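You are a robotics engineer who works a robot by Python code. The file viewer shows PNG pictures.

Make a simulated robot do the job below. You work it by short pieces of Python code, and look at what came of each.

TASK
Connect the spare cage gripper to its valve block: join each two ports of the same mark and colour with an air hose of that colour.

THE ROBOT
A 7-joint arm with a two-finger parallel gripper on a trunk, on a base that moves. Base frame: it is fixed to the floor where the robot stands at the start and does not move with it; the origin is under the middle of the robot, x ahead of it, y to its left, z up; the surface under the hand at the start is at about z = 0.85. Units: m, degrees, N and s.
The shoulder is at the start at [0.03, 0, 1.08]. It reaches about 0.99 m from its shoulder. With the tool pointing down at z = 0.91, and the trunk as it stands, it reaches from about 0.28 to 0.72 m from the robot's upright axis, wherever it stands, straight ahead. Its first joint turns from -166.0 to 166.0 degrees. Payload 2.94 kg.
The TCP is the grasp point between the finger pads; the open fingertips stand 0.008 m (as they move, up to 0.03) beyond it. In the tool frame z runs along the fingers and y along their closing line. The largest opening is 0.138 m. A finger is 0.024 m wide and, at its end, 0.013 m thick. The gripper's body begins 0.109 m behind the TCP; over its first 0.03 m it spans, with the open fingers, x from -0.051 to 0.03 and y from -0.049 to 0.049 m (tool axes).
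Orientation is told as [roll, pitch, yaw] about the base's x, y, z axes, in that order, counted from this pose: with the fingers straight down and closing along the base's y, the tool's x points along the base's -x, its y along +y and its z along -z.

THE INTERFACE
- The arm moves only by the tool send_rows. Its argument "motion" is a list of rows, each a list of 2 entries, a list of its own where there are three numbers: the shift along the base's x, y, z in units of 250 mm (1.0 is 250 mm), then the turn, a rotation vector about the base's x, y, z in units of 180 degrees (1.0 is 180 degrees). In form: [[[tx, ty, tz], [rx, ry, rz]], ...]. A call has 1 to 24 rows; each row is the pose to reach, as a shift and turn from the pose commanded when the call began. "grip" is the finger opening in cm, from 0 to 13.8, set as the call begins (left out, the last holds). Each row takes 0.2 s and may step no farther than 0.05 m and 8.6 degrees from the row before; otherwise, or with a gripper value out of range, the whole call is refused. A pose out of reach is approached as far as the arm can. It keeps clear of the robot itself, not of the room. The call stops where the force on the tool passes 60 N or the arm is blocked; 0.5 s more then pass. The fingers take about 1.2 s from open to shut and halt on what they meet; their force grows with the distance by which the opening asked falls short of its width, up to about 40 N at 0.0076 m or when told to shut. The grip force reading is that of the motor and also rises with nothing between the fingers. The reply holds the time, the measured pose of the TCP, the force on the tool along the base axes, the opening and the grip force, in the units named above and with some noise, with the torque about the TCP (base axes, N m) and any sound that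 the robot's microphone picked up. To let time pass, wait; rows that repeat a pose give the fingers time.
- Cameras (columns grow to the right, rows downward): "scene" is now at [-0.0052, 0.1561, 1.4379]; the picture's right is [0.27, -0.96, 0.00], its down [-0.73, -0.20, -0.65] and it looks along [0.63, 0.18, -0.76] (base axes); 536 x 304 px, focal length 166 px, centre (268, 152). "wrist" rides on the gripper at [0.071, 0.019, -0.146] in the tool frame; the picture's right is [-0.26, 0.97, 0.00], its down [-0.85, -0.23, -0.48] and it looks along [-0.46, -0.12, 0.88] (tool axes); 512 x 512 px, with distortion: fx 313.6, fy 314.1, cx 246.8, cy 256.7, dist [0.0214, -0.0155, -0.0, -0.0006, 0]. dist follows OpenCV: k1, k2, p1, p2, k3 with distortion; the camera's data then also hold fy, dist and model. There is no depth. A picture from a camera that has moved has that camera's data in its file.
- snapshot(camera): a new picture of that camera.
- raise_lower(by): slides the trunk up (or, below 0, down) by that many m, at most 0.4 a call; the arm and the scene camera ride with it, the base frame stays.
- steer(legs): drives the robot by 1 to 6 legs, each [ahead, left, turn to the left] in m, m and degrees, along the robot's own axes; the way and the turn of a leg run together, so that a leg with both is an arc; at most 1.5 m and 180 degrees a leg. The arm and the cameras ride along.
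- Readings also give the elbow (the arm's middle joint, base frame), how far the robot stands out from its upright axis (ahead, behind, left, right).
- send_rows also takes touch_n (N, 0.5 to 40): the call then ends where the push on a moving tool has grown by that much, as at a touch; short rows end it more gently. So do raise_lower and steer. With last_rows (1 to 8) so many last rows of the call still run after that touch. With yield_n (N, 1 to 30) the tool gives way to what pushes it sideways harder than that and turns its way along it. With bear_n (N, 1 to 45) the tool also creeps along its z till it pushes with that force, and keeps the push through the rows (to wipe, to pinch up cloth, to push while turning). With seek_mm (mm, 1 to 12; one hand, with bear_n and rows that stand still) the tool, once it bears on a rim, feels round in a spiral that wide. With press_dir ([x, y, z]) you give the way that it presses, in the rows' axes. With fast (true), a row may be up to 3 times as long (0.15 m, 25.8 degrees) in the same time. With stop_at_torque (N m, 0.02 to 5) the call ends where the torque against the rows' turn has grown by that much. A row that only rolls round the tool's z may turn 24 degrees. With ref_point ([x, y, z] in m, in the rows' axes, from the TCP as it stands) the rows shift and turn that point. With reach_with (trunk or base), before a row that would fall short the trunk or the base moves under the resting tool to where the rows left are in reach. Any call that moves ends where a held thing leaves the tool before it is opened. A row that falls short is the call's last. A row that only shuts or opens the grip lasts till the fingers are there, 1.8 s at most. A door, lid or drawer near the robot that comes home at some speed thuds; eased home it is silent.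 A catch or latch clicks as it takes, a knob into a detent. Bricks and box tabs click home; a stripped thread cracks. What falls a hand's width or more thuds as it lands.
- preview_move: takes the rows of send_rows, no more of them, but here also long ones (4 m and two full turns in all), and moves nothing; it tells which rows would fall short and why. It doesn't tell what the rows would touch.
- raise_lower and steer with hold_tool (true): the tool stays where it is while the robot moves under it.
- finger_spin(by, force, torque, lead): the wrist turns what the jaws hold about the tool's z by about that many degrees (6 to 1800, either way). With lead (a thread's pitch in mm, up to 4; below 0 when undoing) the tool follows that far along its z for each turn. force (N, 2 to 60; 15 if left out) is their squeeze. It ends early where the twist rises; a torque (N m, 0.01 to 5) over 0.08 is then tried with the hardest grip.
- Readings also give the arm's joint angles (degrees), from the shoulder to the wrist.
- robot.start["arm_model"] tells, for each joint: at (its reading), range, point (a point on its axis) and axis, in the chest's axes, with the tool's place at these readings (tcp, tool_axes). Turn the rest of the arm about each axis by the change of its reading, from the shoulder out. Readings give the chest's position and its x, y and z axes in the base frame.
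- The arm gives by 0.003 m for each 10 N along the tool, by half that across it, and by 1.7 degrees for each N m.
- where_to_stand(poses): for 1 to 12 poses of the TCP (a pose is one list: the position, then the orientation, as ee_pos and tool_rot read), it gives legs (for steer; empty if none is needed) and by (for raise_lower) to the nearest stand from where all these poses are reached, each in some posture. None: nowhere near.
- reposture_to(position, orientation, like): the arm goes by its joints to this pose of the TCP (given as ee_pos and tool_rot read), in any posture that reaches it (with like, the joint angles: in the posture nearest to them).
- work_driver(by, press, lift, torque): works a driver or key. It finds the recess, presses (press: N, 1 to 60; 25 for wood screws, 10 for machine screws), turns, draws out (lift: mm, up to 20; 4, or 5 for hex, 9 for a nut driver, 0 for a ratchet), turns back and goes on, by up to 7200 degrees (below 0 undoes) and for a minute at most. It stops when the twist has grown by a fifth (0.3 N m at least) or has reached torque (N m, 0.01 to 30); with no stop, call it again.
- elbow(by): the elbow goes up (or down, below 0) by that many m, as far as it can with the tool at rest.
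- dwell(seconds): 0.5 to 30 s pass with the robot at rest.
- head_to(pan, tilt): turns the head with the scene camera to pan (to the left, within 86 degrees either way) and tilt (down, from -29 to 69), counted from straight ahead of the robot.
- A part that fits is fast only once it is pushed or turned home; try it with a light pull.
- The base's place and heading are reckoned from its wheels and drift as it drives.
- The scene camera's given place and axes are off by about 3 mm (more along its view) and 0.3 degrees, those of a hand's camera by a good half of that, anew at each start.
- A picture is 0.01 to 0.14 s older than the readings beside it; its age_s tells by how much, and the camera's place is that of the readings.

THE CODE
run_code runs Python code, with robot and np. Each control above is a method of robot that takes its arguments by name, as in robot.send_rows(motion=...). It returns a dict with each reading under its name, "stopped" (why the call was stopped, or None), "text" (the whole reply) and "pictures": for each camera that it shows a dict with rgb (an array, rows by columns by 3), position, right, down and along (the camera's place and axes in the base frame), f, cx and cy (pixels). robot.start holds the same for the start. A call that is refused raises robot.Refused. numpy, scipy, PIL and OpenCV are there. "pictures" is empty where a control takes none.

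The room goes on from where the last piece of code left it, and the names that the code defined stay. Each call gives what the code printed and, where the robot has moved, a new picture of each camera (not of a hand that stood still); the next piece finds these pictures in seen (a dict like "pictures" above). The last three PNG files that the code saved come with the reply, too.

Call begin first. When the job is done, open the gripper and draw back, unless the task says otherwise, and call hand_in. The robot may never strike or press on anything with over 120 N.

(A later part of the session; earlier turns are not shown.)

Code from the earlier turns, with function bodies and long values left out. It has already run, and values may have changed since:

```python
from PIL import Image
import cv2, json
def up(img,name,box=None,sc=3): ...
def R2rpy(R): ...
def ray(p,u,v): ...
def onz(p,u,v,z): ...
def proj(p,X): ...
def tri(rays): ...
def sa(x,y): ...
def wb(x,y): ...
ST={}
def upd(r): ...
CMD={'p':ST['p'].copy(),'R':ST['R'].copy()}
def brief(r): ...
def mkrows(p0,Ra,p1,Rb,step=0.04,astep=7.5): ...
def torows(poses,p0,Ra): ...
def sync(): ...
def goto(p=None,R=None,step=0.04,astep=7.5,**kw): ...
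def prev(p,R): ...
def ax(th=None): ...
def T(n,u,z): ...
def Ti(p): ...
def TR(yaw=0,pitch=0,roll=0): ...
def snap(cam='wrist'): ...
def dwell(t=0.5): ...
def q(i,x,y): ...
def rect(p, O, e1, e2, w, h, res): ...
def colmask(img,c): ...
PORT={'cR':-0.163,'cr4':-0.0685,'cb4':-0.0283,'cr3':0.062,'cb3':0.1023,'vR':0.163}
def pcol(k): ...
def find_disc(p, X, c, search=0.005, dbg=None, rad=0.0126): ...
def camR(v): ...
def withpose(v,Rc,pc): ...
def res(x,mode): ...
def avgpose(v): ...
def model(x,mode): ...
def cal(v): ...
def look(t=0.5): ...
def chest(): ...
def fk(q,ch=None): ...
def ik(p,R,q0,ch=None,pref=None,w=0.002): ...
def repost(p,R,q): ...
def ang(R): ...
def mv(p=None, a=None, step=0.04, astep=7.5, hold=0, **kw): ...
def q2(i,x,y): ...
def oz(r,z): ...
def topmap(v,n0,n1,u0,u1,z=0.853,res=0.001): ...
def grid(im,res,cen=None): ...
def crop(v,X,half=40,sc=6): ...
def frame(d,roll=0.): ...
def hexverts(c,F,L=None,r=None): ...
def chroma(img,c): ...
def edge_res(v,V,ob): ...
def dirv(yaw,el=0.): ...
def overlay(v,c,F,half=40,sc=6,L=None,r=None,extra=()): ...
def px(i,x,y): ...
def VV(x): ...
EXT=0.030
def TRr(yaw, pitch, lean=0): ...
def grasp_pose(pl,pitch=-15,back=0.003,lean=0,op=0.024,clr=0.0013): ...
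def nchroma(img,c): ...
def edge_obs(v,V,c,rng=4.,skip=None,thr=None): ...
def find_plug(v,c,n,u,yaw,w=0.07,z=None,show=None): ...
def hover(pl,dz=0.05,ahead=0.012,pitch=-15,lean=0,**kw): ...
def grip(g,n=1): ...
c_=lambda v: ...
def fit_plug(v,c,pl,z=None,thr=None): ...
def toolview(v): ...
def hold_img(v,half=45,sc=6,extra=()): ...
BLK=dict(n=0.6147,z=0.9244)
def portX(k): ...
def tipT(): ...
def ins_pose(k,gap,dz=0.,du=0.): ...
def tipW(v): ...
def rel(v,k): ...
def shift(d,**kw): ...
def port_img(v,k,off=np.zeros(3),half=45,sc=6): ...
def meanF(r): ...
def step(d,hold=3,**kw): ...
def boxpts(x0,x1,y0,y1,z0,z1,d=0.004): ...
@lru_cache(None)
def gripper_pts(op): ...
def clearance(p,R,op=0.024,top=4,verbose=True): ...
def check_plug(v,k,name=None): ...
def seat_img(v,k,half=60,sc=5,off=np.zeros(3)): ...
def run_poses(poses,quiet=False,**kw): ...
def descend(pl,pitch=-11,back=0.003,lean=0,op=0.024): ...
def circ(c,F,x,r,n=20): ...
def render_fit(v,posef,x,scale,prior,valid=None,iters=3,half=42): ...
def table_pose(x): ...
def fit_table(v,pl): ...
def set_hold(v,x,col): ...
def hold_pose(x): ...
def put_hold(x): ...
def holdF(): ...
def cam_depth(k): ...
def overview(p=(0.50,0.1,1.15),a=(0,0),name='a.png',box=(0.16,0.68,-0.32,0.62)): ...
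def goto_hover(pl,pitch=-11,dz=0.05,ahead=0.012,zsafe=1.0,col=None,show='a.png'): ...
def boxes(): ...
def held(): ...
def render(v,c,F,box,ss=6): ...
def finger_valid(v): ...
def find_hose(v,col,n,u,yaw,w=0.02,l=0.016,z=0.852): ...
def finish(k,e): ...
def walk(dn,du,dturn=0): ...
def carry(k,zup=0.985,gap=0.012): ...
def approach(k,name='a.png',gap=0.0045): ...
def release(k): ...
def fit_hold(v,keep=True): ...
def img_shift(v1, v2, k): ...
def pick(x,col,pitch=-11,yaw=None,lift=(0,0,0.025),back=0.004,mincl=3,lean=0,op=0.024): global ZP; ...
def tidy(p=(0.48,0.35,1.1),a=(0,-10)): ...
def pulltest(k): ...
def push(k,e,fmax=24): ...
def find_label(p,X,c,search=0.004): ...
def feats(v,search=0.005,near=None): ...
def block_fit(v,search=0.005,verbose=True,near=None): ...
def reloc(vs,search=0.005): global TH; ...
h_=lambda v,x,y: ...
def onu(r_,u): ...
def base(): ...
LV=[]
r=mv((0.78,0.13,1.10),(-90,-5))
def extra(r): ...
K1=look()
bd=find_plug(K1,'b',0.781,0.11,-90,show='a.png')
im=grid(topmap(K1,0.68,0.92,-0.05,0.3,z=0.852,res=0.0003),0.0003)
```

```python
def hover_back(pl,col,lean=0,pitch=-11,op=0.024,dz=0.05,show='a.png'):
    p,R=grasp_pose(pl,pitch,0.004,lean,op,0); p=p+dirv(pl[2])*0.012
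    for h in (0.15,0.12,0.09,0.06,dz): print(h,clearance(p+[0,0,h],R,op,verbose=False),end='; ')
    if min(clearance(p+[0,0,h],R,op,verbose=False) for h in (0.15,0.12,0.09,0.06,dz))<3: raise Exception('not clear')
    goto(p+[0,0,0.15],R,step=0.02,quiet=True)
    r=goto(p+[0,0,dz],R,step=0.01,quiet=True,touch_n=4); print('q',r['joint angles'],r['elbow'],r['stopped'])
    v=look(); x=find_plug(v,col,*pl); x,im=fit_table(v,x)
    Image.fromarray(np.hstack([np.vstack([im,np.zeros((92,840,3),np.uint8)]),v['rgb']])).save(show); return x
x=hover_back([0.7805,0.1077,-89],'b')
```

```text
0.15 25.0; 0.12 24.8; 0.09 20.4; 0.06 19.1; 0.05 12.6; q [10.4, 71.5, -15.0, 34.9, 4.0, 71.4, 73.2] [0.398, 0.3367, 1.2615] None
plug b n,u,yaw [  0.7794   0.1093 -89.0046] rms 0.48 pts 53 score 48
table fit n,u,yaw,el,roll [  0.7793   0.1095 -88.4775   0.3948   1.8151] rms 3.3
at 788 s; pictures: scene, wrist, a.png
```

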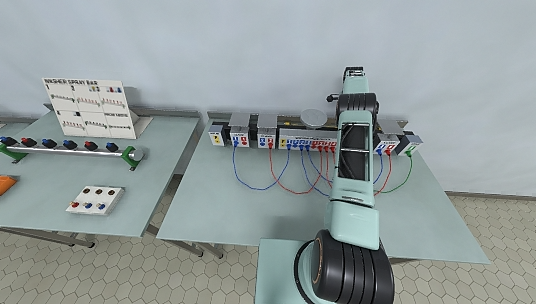

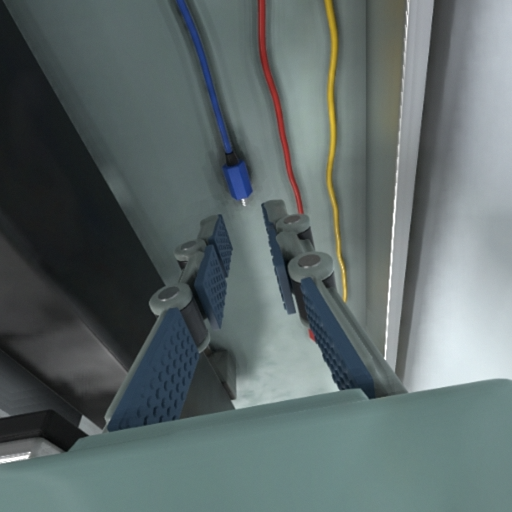

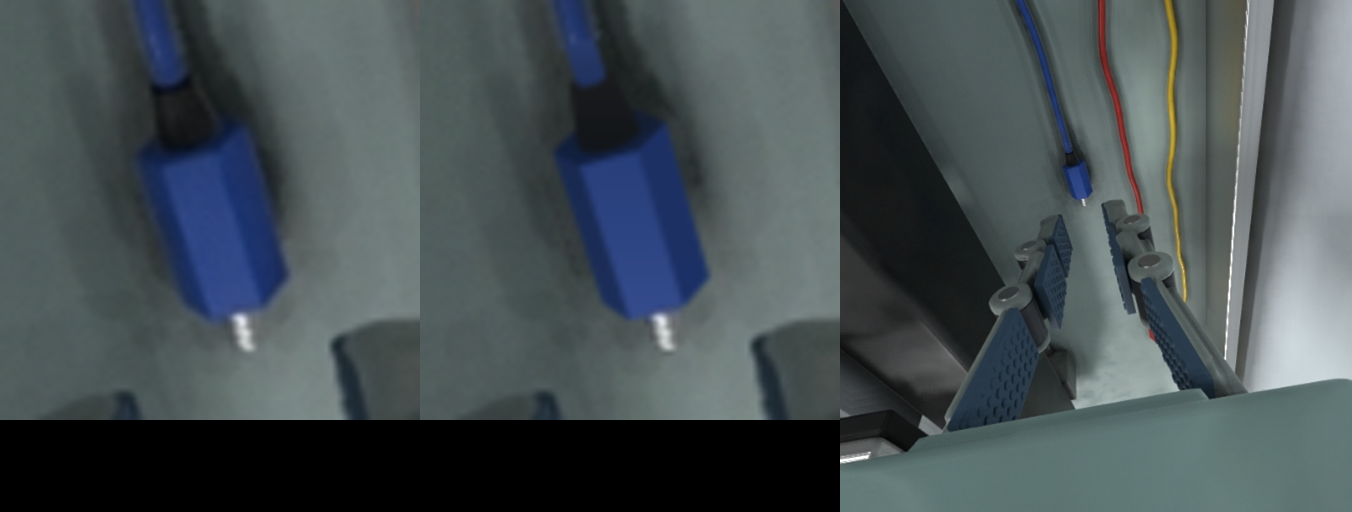

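```python
v=pick(x,'b',-11,lift=(0.006,0,0.025))
def tippose(n,u,z,yaw,pitch,lean):
    R=TRr(yaw,pitch,lean); return T(n,u,z)-R[:,2]*EXT,R
def checkpath(wps,q=None):
    q=np.array(ST['r']['joint angles'] if q is None else q)
    for w in wps:
        p,R=tippose(*w); q,e1,e2=ik(p,R,q); print(w,q.round(0),round(e1,4),round(e2,1),'elbow',Ti(fk(q)[2][3]).round(2),'cl',clearance(p,R,0.016,verbose=False))
wps=[(0.79,0.11,1.0,-90,-11,0),(0.79,0.13,1.08,-90,-11,6),(0.795,0.16,1.22,-90,-11,28),(0.795,0.17,1.42,-90,-11,55),(0.795,0.17,1.66,-90,-11,78)]
checkpath(wps)
```

```text
clear [(7.0, 'body', 'platec3'), (8.5, 'cam', 'flange')]
in hand [-3.8741 -0.6424 30.7019] tilt 10.6 yaw off 0.3
corr mm [-0.2991  0.0011  0.    ] touch True dz mm -0.1 F [-0.1257 -0.2413  0.04  ]
pre-close [  0.7794   0.1095 -88.4721   0.1134   1.5831] rms 3.6
in hand [-4.9281 -0.7011 26.4168] tilt 10.8 yaw off 0.2
open 0.016 39.4 F [-0.1569  0.2525  0.24  ]
hold fit mm [-5.4653 -0.4851 26.424 ] tilt 11.0 roll -2 rms 5.5 open 0.0160
(0.79, 0.11, 1.0, -90, -11, 0) [ 12.  75. -15.  11.   4.  91.  75.] 0.0006 0.1 elbow [0.45 0.25 1.24] cl 38.6
(0.79, 0.13, 1.08, -90, -11, 6) [ 12.  72. -15.   4.   5.  97.  76.] 0.0076 1.3 elbow [0.45 0.25 1.26] cl 70.0
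(0.795, 0.16, 1.22, -90, -11, 28) [ 12.  60. -12.   4.   6.  94.  80.] 0.0397 6.8 elbow [0.43 0.26 1.33] cl 82.7
(0.795, 0.17, 1.42, -90, -11, 55) [13. 45. -8.  4.  8. 84. 82.] 0.0522 9.0 elbow [0.38 0.26 1.41] cl 88.3
(0.795, 0.17, 1.66, -90, -11, 78) [14. 35. -7.  4. 10. 66. 85.] 0.0166 2.7 elbow [0.33 0.27 1.45] cl 95.4
at 796 s; pictures: scene, wrist, b.png
```

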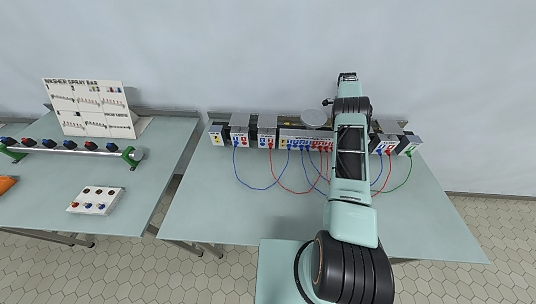

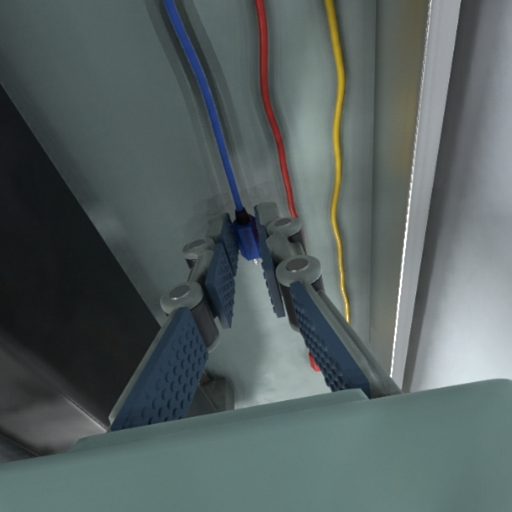

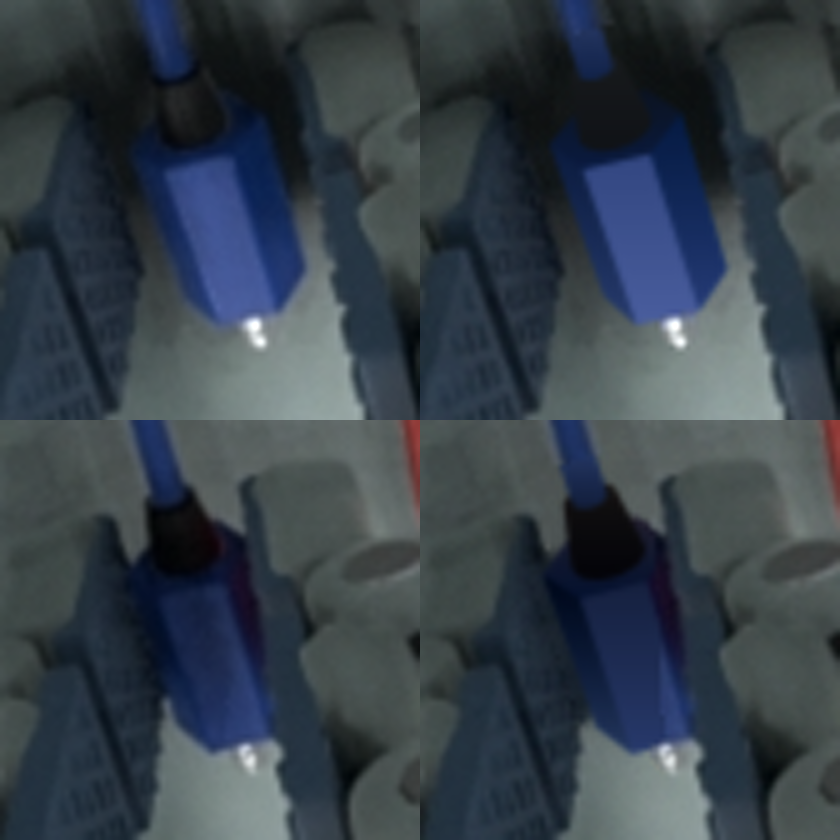

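```python
def checkpath(wps,q=None):
    q=np.array(ST['r']['joint angles'] if q is None else q)
    for w in wps:
        q[3]=max(q[3],35); p,R=tippose(*w); q,e1,e2=ik(p,R,q); print(w,q.round(0),round(e1,4),round(e2,1),'elbow',Ti(fk(q)[2][3]).round(2),'cl',clearance(p,R,0.016,verbose=False))
    r=robot.preview_move(motion=torows([tippose(*w) for w in wps],CMD['p'],CMD['R'])); print(r['text'])
wps=[(0.787,0.12,0.96,-90,-11,2),(0.79,0.14,1.05,-90,-11,13),(0.79,0.16,1.22,-90,-11,35),(0.79,0.17,1.42,-90,-11,58),(0.79,0.17,1.66,-90,-11,80)]
checkpath(wps)
```

```text
(0.787, 0.12, 0.96, -90, -11, 2) [  8.  65. -15.  38.   4.  73.  75.] 0.0 0.0 elbow [0.44 0.27 1.3 ] cl 30.2
(0.79, 0.14, 1.05, -90, -11, 13) [  5.  48. -15.  58.   4.  60.  76.] 0.0 0.0 elbow [0.39 0.3  1.4 ] cl 52.1
(0.79, 0.16, 1.22, -90, -11, 35) [  2.  24. -15.  77.   5.  43.  77.] 0.0 0.0 elbow [0.28 0.32 1.49] cl 88.8
(0.79, 0.17, 1.42, -90, -11, 58) [  2.  11. -15.  77.   7.  34.  78.] 0.0 0.0 elbow [0.2  0.32 1.52] cl 94.1
(0.79, 0.17, 1.66, -90, -11, 80) [  5.  13. -14.  50.  13.  38.  79.] 0.0 0.0 elbow [0.22 0.31 1.52] cl 101.1
every row is in reach
at 796 s; pictures: scene, wrist
```

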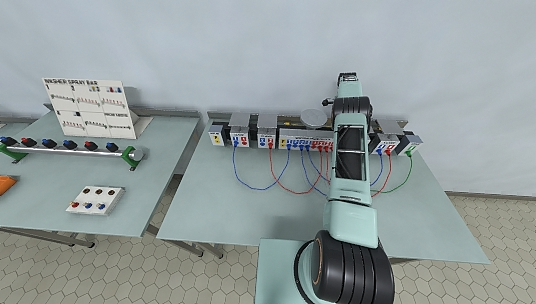

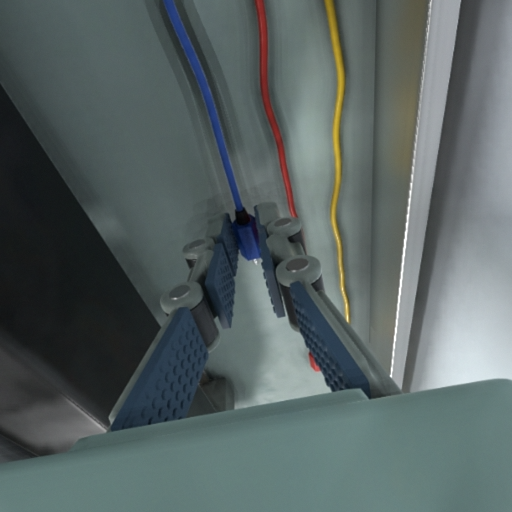

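```python
def follow(wps,step=0.02,**kw):
    for w in wps:
        p,R=tippose(*w); r=goto(p,R,step=step,astep=4,quiet=True,**kw)
        print(w,'F',r['force'],'open',r['opening'],'q',r['joint angles'])
        if r['stopped']: print(r['stopped']); raise Exception('guard')
    return r
r=follow(wps[:3],touch_n=4); held()
robot.head_to(pan=-8,tilt=30); SC=snap('scene'); up(SC['rgb'],'a.png',(140,40,400,260),4)
```

```text
(0.787, 0.12, 0.96, -90, -11, 2) F [0.2, -0.6, -0.8] open 0.016 q [8.2, 64.9, -15.5, 38.9, 4.0, 72.3, 74.8]
(0.79, 0.14, 1.05, -90, -11, 13) F [-0.3, 0.2, -0.8] open 0.016 q [4.5, 47.5, -16.0, 58.7, 4.6, 59.7, 75.5]
(0.79, 0.16, 1.22, -90, -11, 35) F [-0.7, -0.5, -0.4] open 0.016 q [1.0, 24.5, -17.0, 76.7, 5.8, 43.5, 76.7]
at 812 s; pictures: scene, wrist, a.png
```

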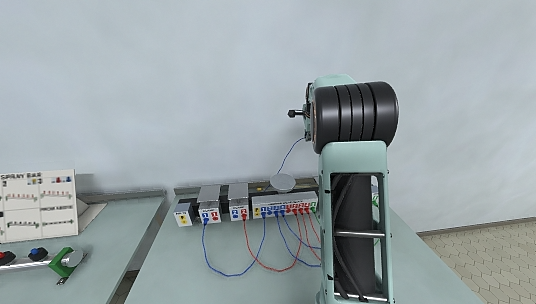

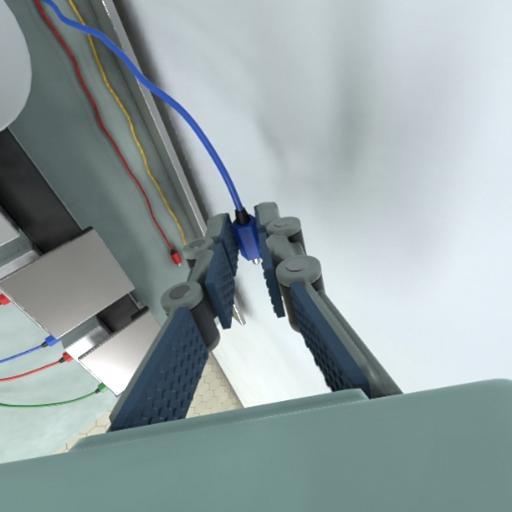

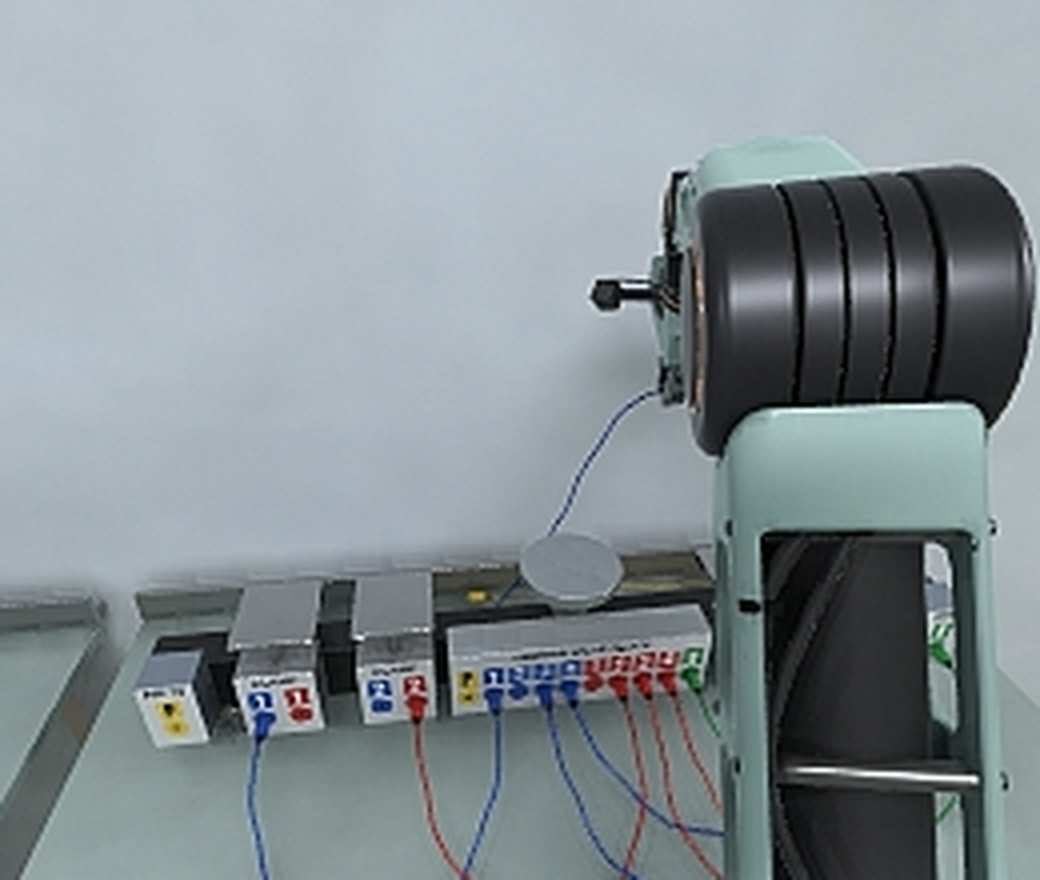

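```python
r=follow([(0.795,0.13,1.42,-90,-11,58)],touch_n=3); held()
r=follow([(0.795,0.12,1.66,-90,-11,80)],touch_n=3); held(); dwell(2)
robot.head_to(pan=-8,tilt=20); SC=snap('scene'); up(SC['rgb'],'a.png',(140,40,400,290),4)
```

```text
(0.795, 0.13, 1.42, -90, -11, 58) F [0.5, 0.7, -0.6] open 0.016 q [6.2, 13.2, -15.4, 73.5, 14.0, 35.7, 70.3]
(0.795, 0.12, 1.66, -90, -11, 80) F [0.4, 0.3, -0.7] open 0.016 q [12.7, 16.8, -14.6, 44.9, 24.1, 40.3, 70.5]
at 833 s; pictures: scene, wrist, a.png
```

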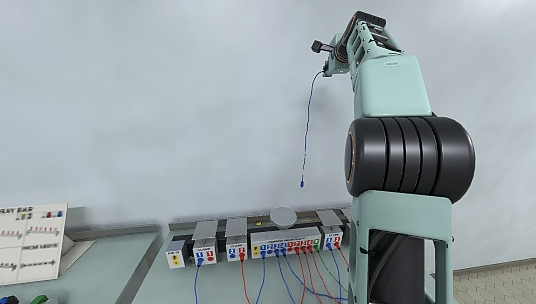

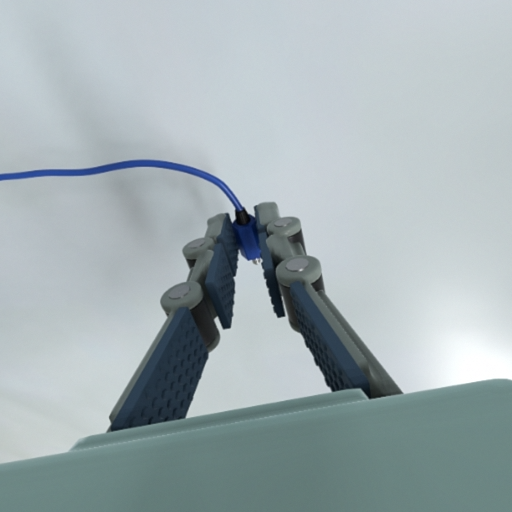

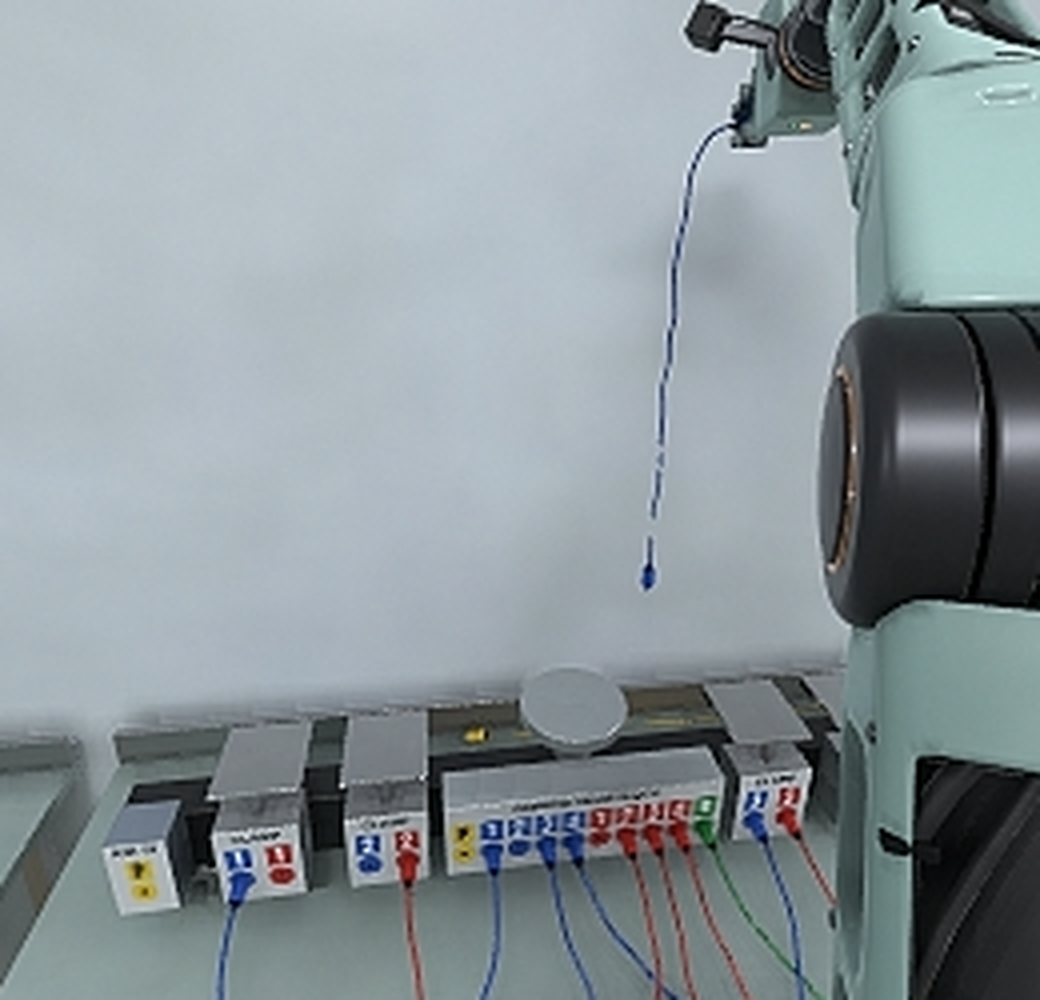

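```python
r=follow([(0.66,0.2,1.66,-90,-11,68)],step=0.015)
r=walk(-0.17,0); held()
r=walk(0,0.29); held()
w2=[(0.40,0.62,1.60,-90,-11,52),(0.30,0.66,1.43,-90,-11,25),(0.30,0.64,1.33,-90,-11,12),(0.30,0.52,1.15,-90,-11,0),(0.31,0.28,0.99,-90,-11,0)]
print(Ti(ST['p'])); checkpath(w2)
robot.head_to(pan=-5,tilt=38)
```

```text
(0.66, 0.2, 1.66, -90, -11, 68) F [0.3, 1.0, 0.6] open 0.016 q [0.8, -1.4, -13.6, 55.3, 2.2, 57.8, 83.1]
t 837.9 pos [0.4178 0.2844 1.6706] rot [68.5, -4.4, -89.7] F [-0.3, -0.3, -1.1] T [0.01, 0.03, 0.01] open 0.016 ff 39.7 stop None
   | stops so far: 1
base n,u [-0.0965  0.3272] heading 10.9 chest z 1.1771
t 841.1 pos [0.3666 0.5753 1.6698] rot [68.4, -4.3, -89.3] F [-0.9, 0.2, -0.1] T [0.0, -0.01, 0.04] open 0.016 ff 39.3 stop None
   | stops so far: 1
base n,u [-0.0922  0.6211] heading 11.3 chest z 1.1768
[0.4645 0.4996 1.6698]
(0.4, 0.62, 1.6, -90, -11, 52) [-24.  -8.  -8.  60. -25.  80. 105.] 0.0 0.0 elbow [-0.08  0.61  1.54] cl 482.5
(0.3, 0.66, 1.43, -90, -11, 25) [-31. -14.  -7.  82. -22.  94. 113.] 0.0 0.0 elbow [-0.11  0.59  1.53] cl 509.7
(0.3, 0.64, 1.33, -90, -11, 12) [-24. -10.  -8.  92. -15.  90. 106.] 0.0 0.0 elbow [-0.09  0.6   1.54] cl 429.5
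(0.3, 0.52, 1.15, -90, -11, 0) [ -3.  -1. -10. 112. -12.  69.  88.] 0.0 0.0 elbow [-0.04  0.62  1.54] cl 325.6
(0.31, 0.28, 0.99, -90, -11, 0) [ 29.  25. -11. 106.  -6.  43.  56.] 0.0 0.0 elbow [0.09 0.53 1.49] cl 253.4
every row is in reach
at 843 s; pictures: scene, wrist
```

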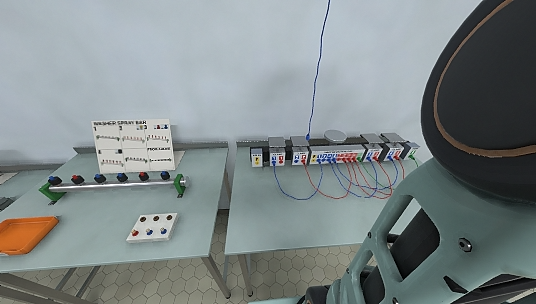

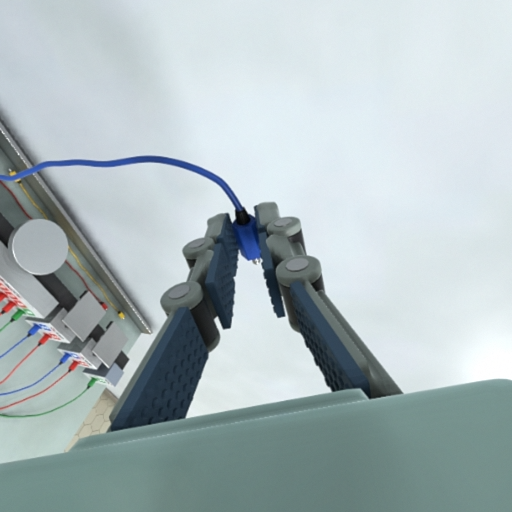

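```python
r=follow([(0.40,0.62,1.60,-90,-11,52),(0.31,0.66,1.44,-90,-11,25)],step=0.015); dwell(2); held()
SC=snap('scene'); up(SC['rgb'],'a.png',(140,40,400,290),3)
r=follow([(0.31,0.59,1.36,-90,-11,15),(0.31,0.45,1.24,-90,-11,5),(0.31,0.33,1.10,-90,-11,0),(0.32,0.26,0.99,-90,-11,0)],step=0.012); held()
robot.head_to(pan=-10,tilt=52); SC=snap('scene'); up(SC['rgb'],'b.png',(140,60,460,240),4)
v=look(); Image.fromarray(fit_hold(v)).save('c.png')
```

```text
(0.4, 0.62, 1.6, -90, -11, 52) F [0.6, 0.0, -0.1] open 0.016 q [-23.0, -8.0, -7.3, 59.4, -24.8, 80.4, 104.6]
(0.31, 0.66, 1.44, -90, -11, 25) F [1.3, 0.4, -0.3] open 0.016 q [-27.9, -11.7, -5.3, 77.6, -20.9, 94.7, 110.4]
(0.31, 0.59, 1.36, -90, -11, 15) F [-0.4, 0.2, -0.7] open 0.016 q [-23.4, -11.7, -14.6, 88.5, -16.3, 89.8, 99.0]
(0.31, 0.45, 1.24, -90, -11, 5) F [-0.2, 0.0, -0.4] open 0.016 q [-13.7, -4.1, -30.5, 99.4, -11.5, 76.2, 76.4]
(0.31, 0.33, 1.1, -90, -11, 0) F [0.6, -0.5, 0.0] open 0.016 q [-2.5, 15.6, -41.6, 104.0, 1.8, 57.3, 52.6]
(0.32, 0.26, 0.99, -90, -11, 0) F [-1.1, 1.2, 0.7] open 0.016 q [12.0, 31.5, -35.4, 102.1, 13.5, 44.5, 39.8]
hold fit mm [-5.6837 -0.416  26.4299] tilt 10.9 roll 1 rms 9.4 open 0.0160
at 868 s; pictures: scene, wrist, a.png, b.png, c.png
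```

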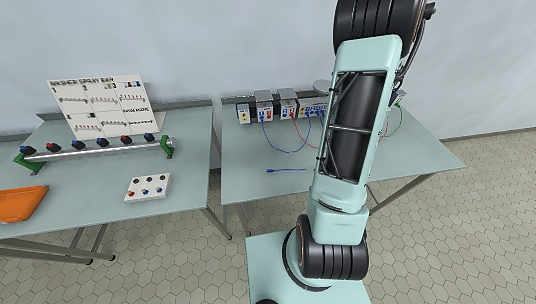

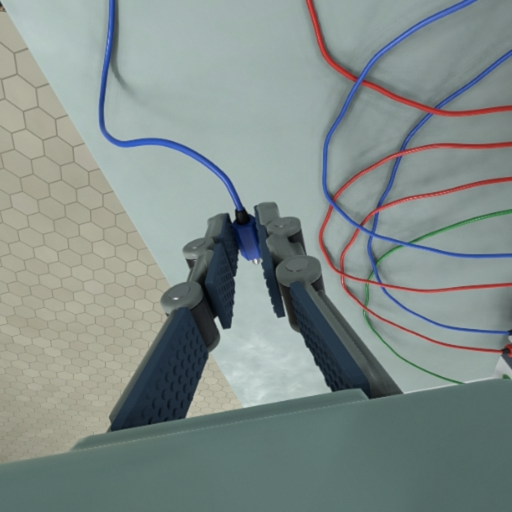

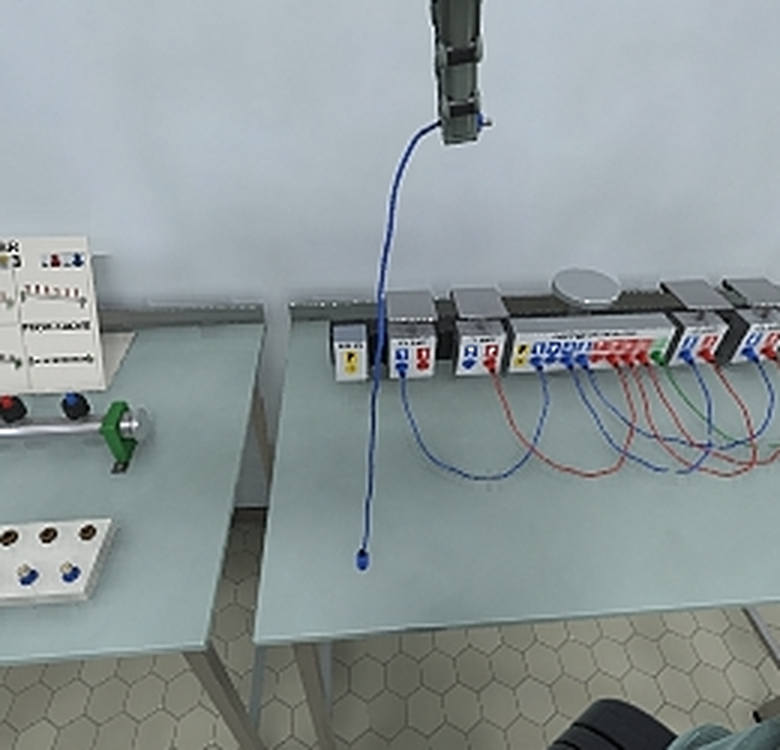

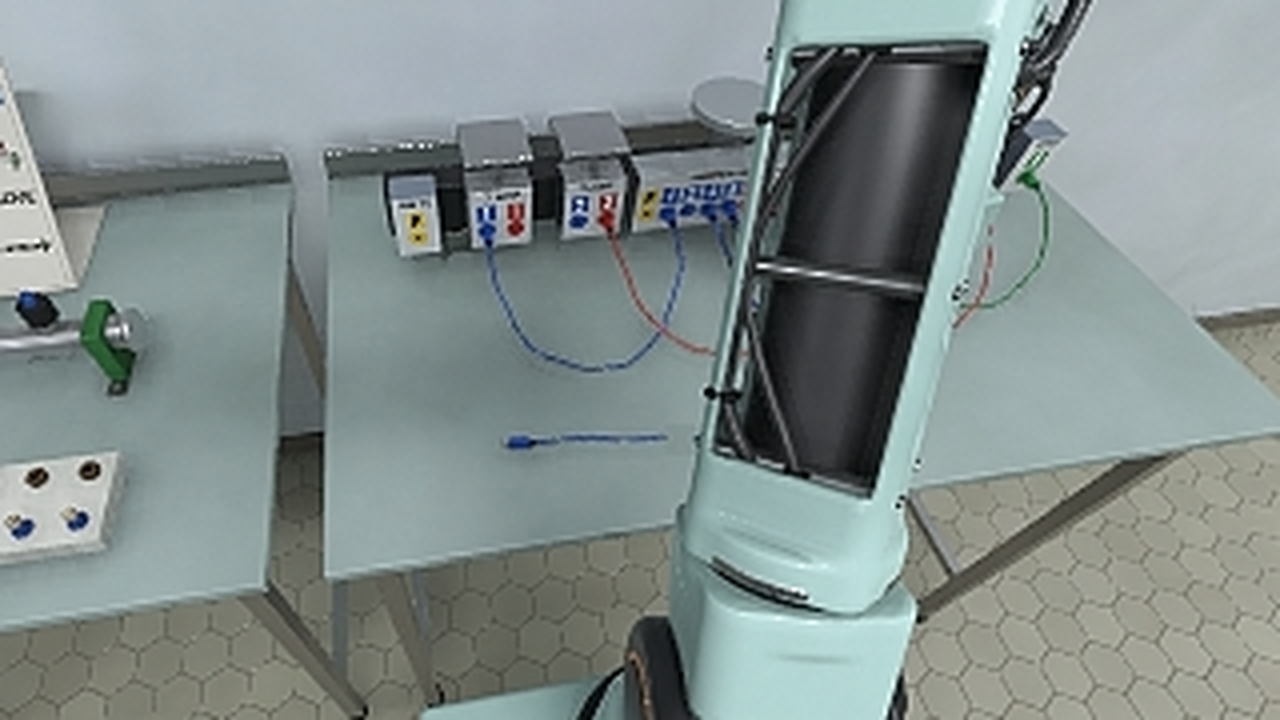

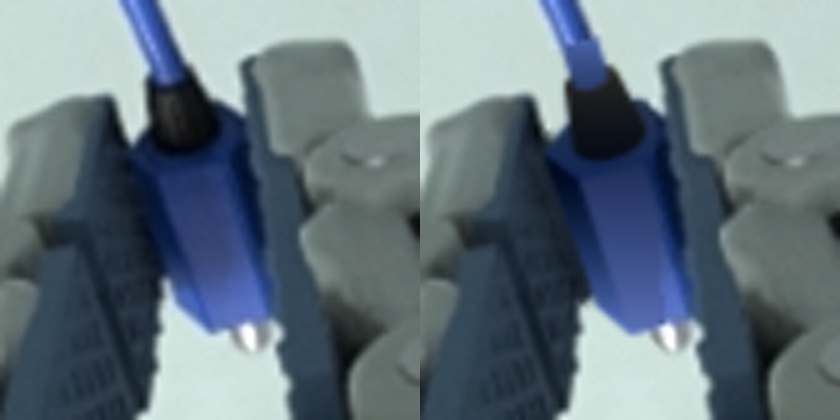

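```python
LV=[]
r=mv((0.47,0.33,1.01),(-20,-11),step=0.025,quiet=True)
for u in (0.36,0.52):
    r=mv((0.52,u,1.0),(0,-14),quiet=True,step=0.025); LV.append(look())
held(); reloc(LV); reloc(LV); print(r['joint angles'],base())
N_,U_,Z_=ax()
im=np.vstack([rect(v,T(BLK['n'],0.45,0.94),-U_,-Z_,0.6,0.11,0.0005) for v in LV]); im=np.ascontiguousarray(im)
for k in PORT:
    for j in (0,1): cv2.drawMarker(im,(int((0.75-PORT[k])/0.0005),int((0.995-BLK['z'])/0.0005)+220*j),(0,255,0),cv2.MARKER_CROSS,10,1)
Image.fromarray(im).save('a.png')
```

```text
18 obs ['cb1', 'cb2', 'cr1', 'cr2', 'vP', 'vR', 'vb1', 'vb2', 'vb3', 'vb4', 'vr1', 'vr2', 'vr3', 'vr4'] rms 0.55 dn,du,dz mm [1.2968 2.2952 0.7671] dyaw 0.4758495186891505
TH 10.888398333036383 {'n': 0.6162001831277399, 'z': np.float64(0.9256728934803283)} du 3.371666987586619e-05
17 obs ['cb1', 'cb2', 'cr1', 'cr2', 'vP', 'vR', 'vb1', 'vb2', 'vb3', 'vb4', 'vr2', 'vr3', 'vr4'] rms 0.55 dn,du,dz mm [-0.0074 -0.0243  0.032 ] dyaw 0.01012149605185463
TH 10.898519829088238 {'n': 0.6162638732143778, 'z': np.float64(0.9257048463618066)} du -9.94845003619016e-05
[9.4, 34.4, -3.2, 93.9, 7.1, 38.4, -16.2] [-0.087   0.6221]
at 874 s; pictures: scene, wrist, a.png
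```

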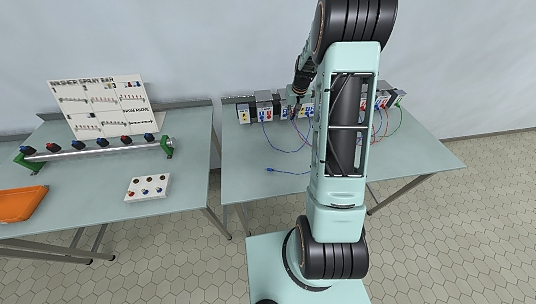

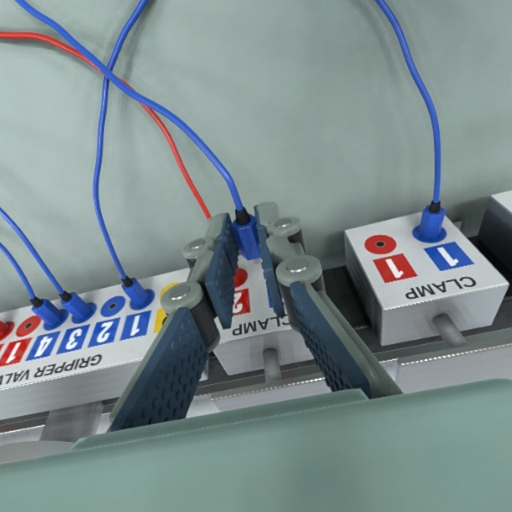

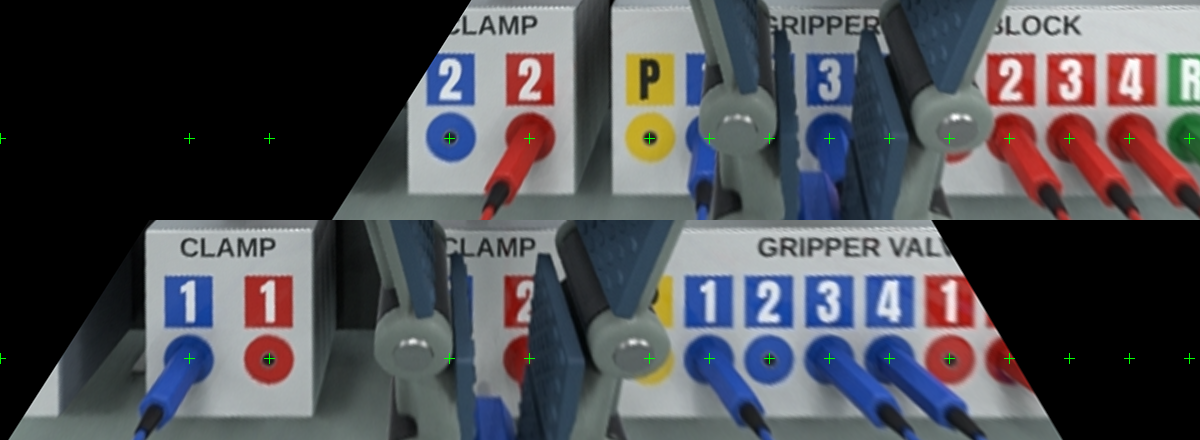

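```python
e=carry('vb2')
```

```text
hold fit mm [-5.6403 -0.4179 26.5786] tilt 9.5 roll 1 rms 5.1 open 0.0160
marks ['vr3L', 'vr2L', 'vr1', 'vr1L', 'vP', 'vPL', 'cb2', 'cr2L'] offset mm [-0.0639  0.2025  0.1311] rms 0.30
port-tip mm [  5.8995  -1.1283 -18.7114] dir [ 1.     -0.0028 -0.0003]
marks ['vr3L', 'vr2L', 'vr1', 'vr1L', 'vP', 'vPL', 'cr2L'] offset mm [-0.7881  0.3889 -0.7159] rms 0.14
port-tip mm [ 5.4815 -0.1888 -0.5144] dir [ 1.     -0.0021 -0.001 ]
[22.5, 56.4, -2.6, 60.6, 7.4, 54.6, -27.1] F [ 0.0057  0.0295 -0.32  ] 0.016
clear [(-0.7, 'tip+1', 'vb1'), (3.6, 'tip-1', 'vb3'), (6.7, 'tip+1', 'valve'), (6.7, 'tip-1', 'valve')]
at 881 s; pictures: scene, wrist, c.png, a.png
```

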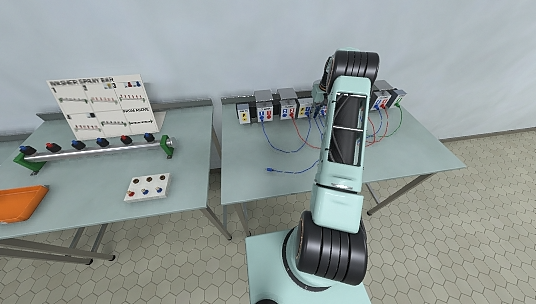

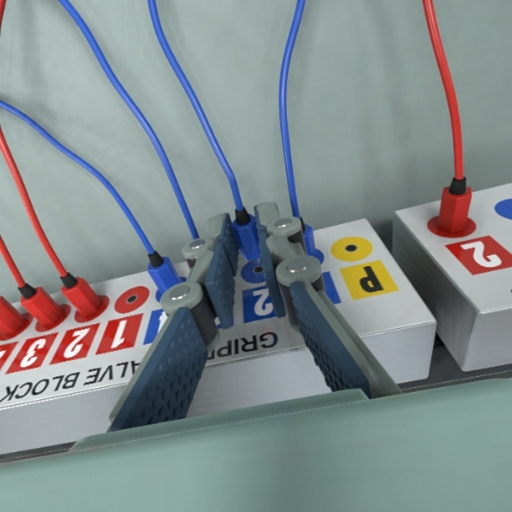

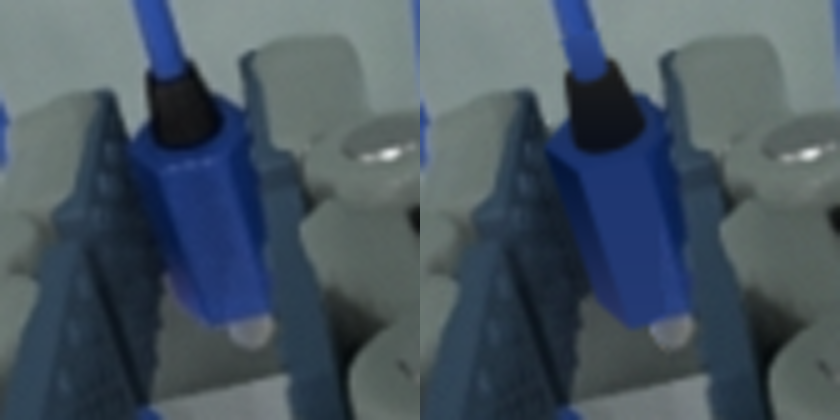

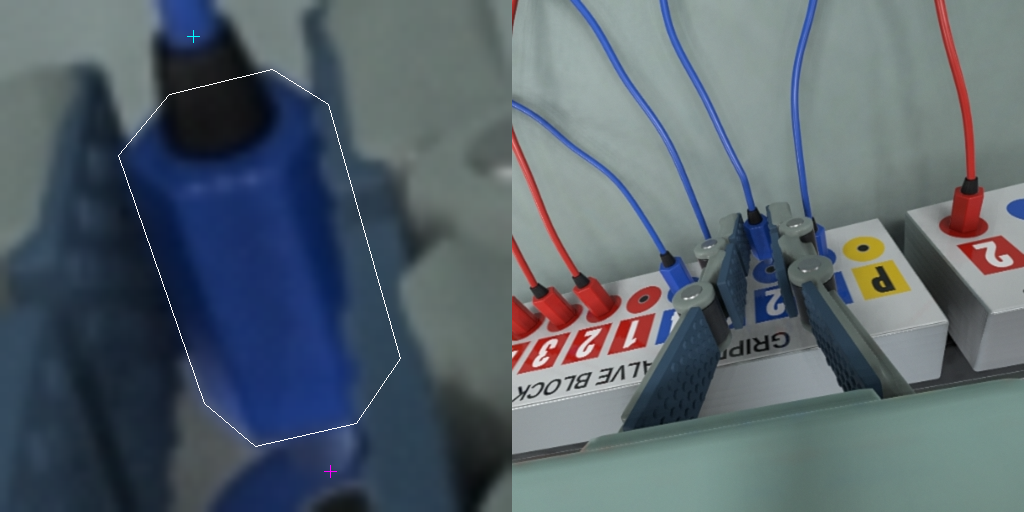

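```python
e[2]+=0.0005
if finish('vb2',e): V=overview((0.42,0.62,1.16),(10,6),box=(0.16,0.68,0.25,0.95))
```

```text
| ['heard: snap']
0:(-0.4 0.4 -0.4) 2:(-1.1 -0.0 -1.9) 4:(-2.8 0.6 -2.1) 6:(-5.1 -0.0 -2.0) 8:(-6.5 1.4 -1.2) 10:(-8.9 1.8 -0.8) 12:(-12.6 2.2 -0.7) 14:(-11.0 2.5 -1.6)SNAP 16:(-12.5 2.0 -0.7) 18:(-16.7 3.3 0.6) 20:(-21.2 3.5 0.3)
seated depth [-10.4069   0.1934   0.8084] snap True
pull [ 4.3339 -0.7632 -3.09  ] label shift px [0.25 0.75]
rest [ 2.2887 -0.5425 -2.61  ]
OK 0.016
released 0.0193 0.2 [ 0.284  -0.2176 -0.85  ] []
q [0.4, 21.1, 0.8, 85.8, -1.5, 79.1, -9.0] elbow [-0.0156, 0.6306, 1.5023]
at 900 s; pictures: scene, wrist, b.png, a.png
```

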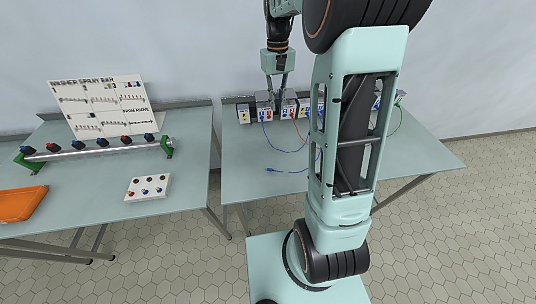

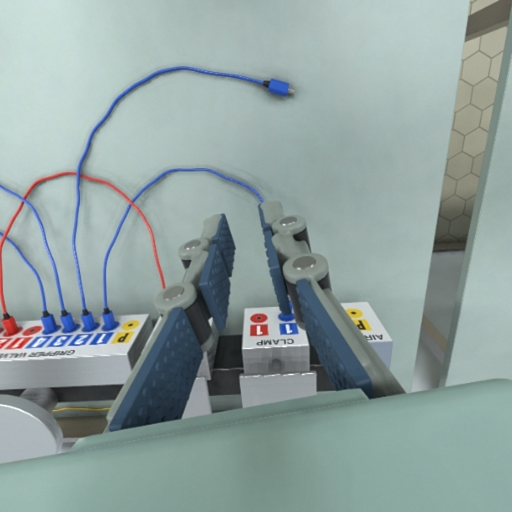

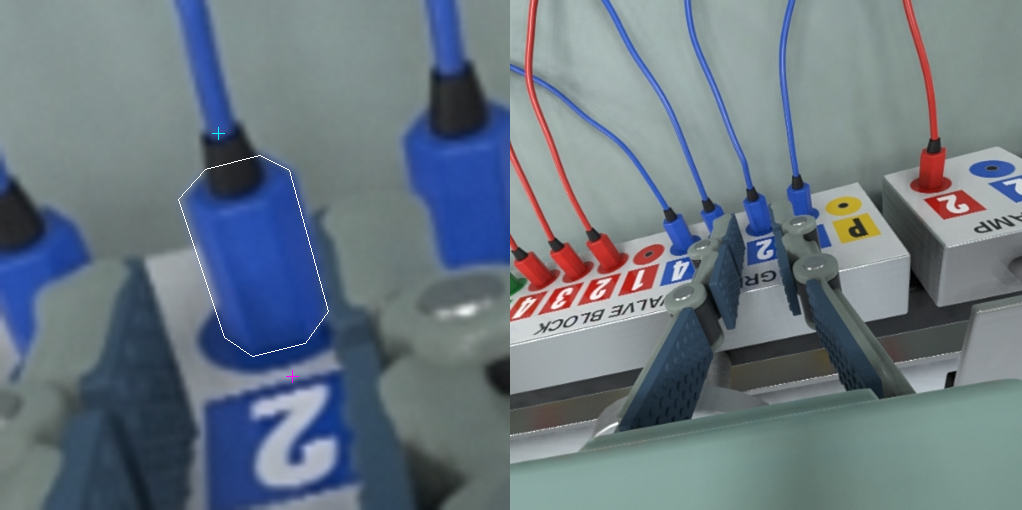

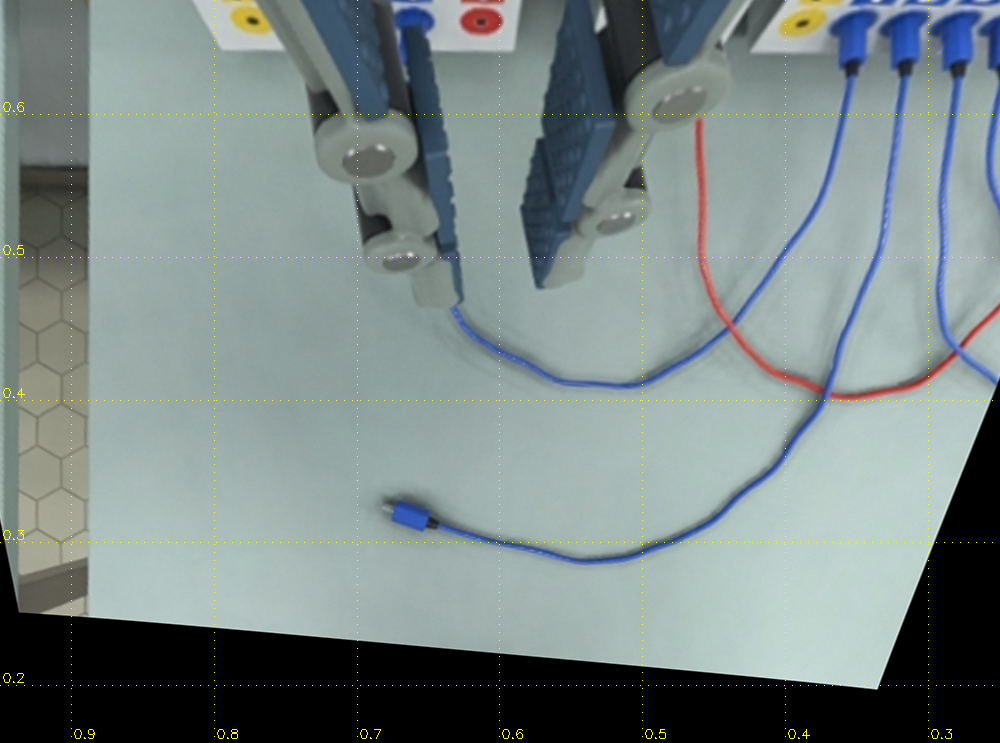

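```python
x=goto_hover([0.319,0.662,72],col='b',show='d.png')
v=pick(x,'b',-11,lift=(0,-0.008,0.025))
e=carry('cb2')
```

```text
q [13.2, 23.6, 13.9, 129.6, 12.2, 24.5, -83.4] elbow [-0.0012, 0.6045, 1.4921]
plug b n,u,yaw [ 0.3195  0.6631 70.7644] rms 0.72 pts 55 score 49
table fit n,u,yaw,el,roll [ 0.3194  0.6627 70.7158  1.0105  0.2869] rms 3.5
clear [(219.6, 'body', 'cb1'), (229.7, 'prox-1', 'cb1'), (232.0, 'knuckle-1', 'cb1')]
clear [(219.9, 'body', 'cb1'), (230.1, 'prox-1', 'cb1')]
in hand [-0.8294 -0.2493 31.1488] tilt 10.8 yaw off 0.0
corr mm [-0.5328 -2.924   0.    ] touch True dz mm -0.6 F [0.2773 0.1707 0.45  ]
pre-close [ 0.3187  0.663  70.7609  0.8157 -2.7094] rms 3.4
in hand [-5.2393 -0.6199 26.2941] tilt 10.3 yaw off -0.1
open 0.0161 39.8 F [ 0.1926 -0.0575 -0.11  ]
hold fit mm [-5.5197 -0.4044 26.513 ] tilt 11.1 roll 0 rms 6.1 open 0.0161
hold fit mm [-5.8883 -0.5397 26.3343] tilt 8.8 roll -1 rms 5.7 open 0.0161
marks ['vb2L', 'vb1L', 'vP', 'vPL', 'cb1L', 'cr1', 'cr1L'] offset mm [ 1.3799 -0.6483 -0.2446] rms 0.25
port-tip mm [  6.3655   1.8205 -17.9289] dir [ 1.     -0.0008  0.0032]
marks ['vb1L', 'vP', 'vPL', 'cr1', 'cr1L'] offset mm [ 0.9229 -0.3641 -1.6906] rms 0.16
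port-tip mm [ 3.9279 -0.0872 -0.3655] dir [ 1.     -0.0005  0.0042]
[3.6, 49.9, -10.2, 74.3, 13.0, 48.1, -17.1] F [-0.2613  0.0707 -0.32  ] 0.0161
clear [(5.7, 'tip+1', 'c2'), (5.7, 'tip-1', 'c2'), (8.0, 'knuckle+1', 'c2'), (8.0, 'knuckle-1', 'c2')]
at 921 s; pictures: scene, wrist, b.png, c.png, a.png
```

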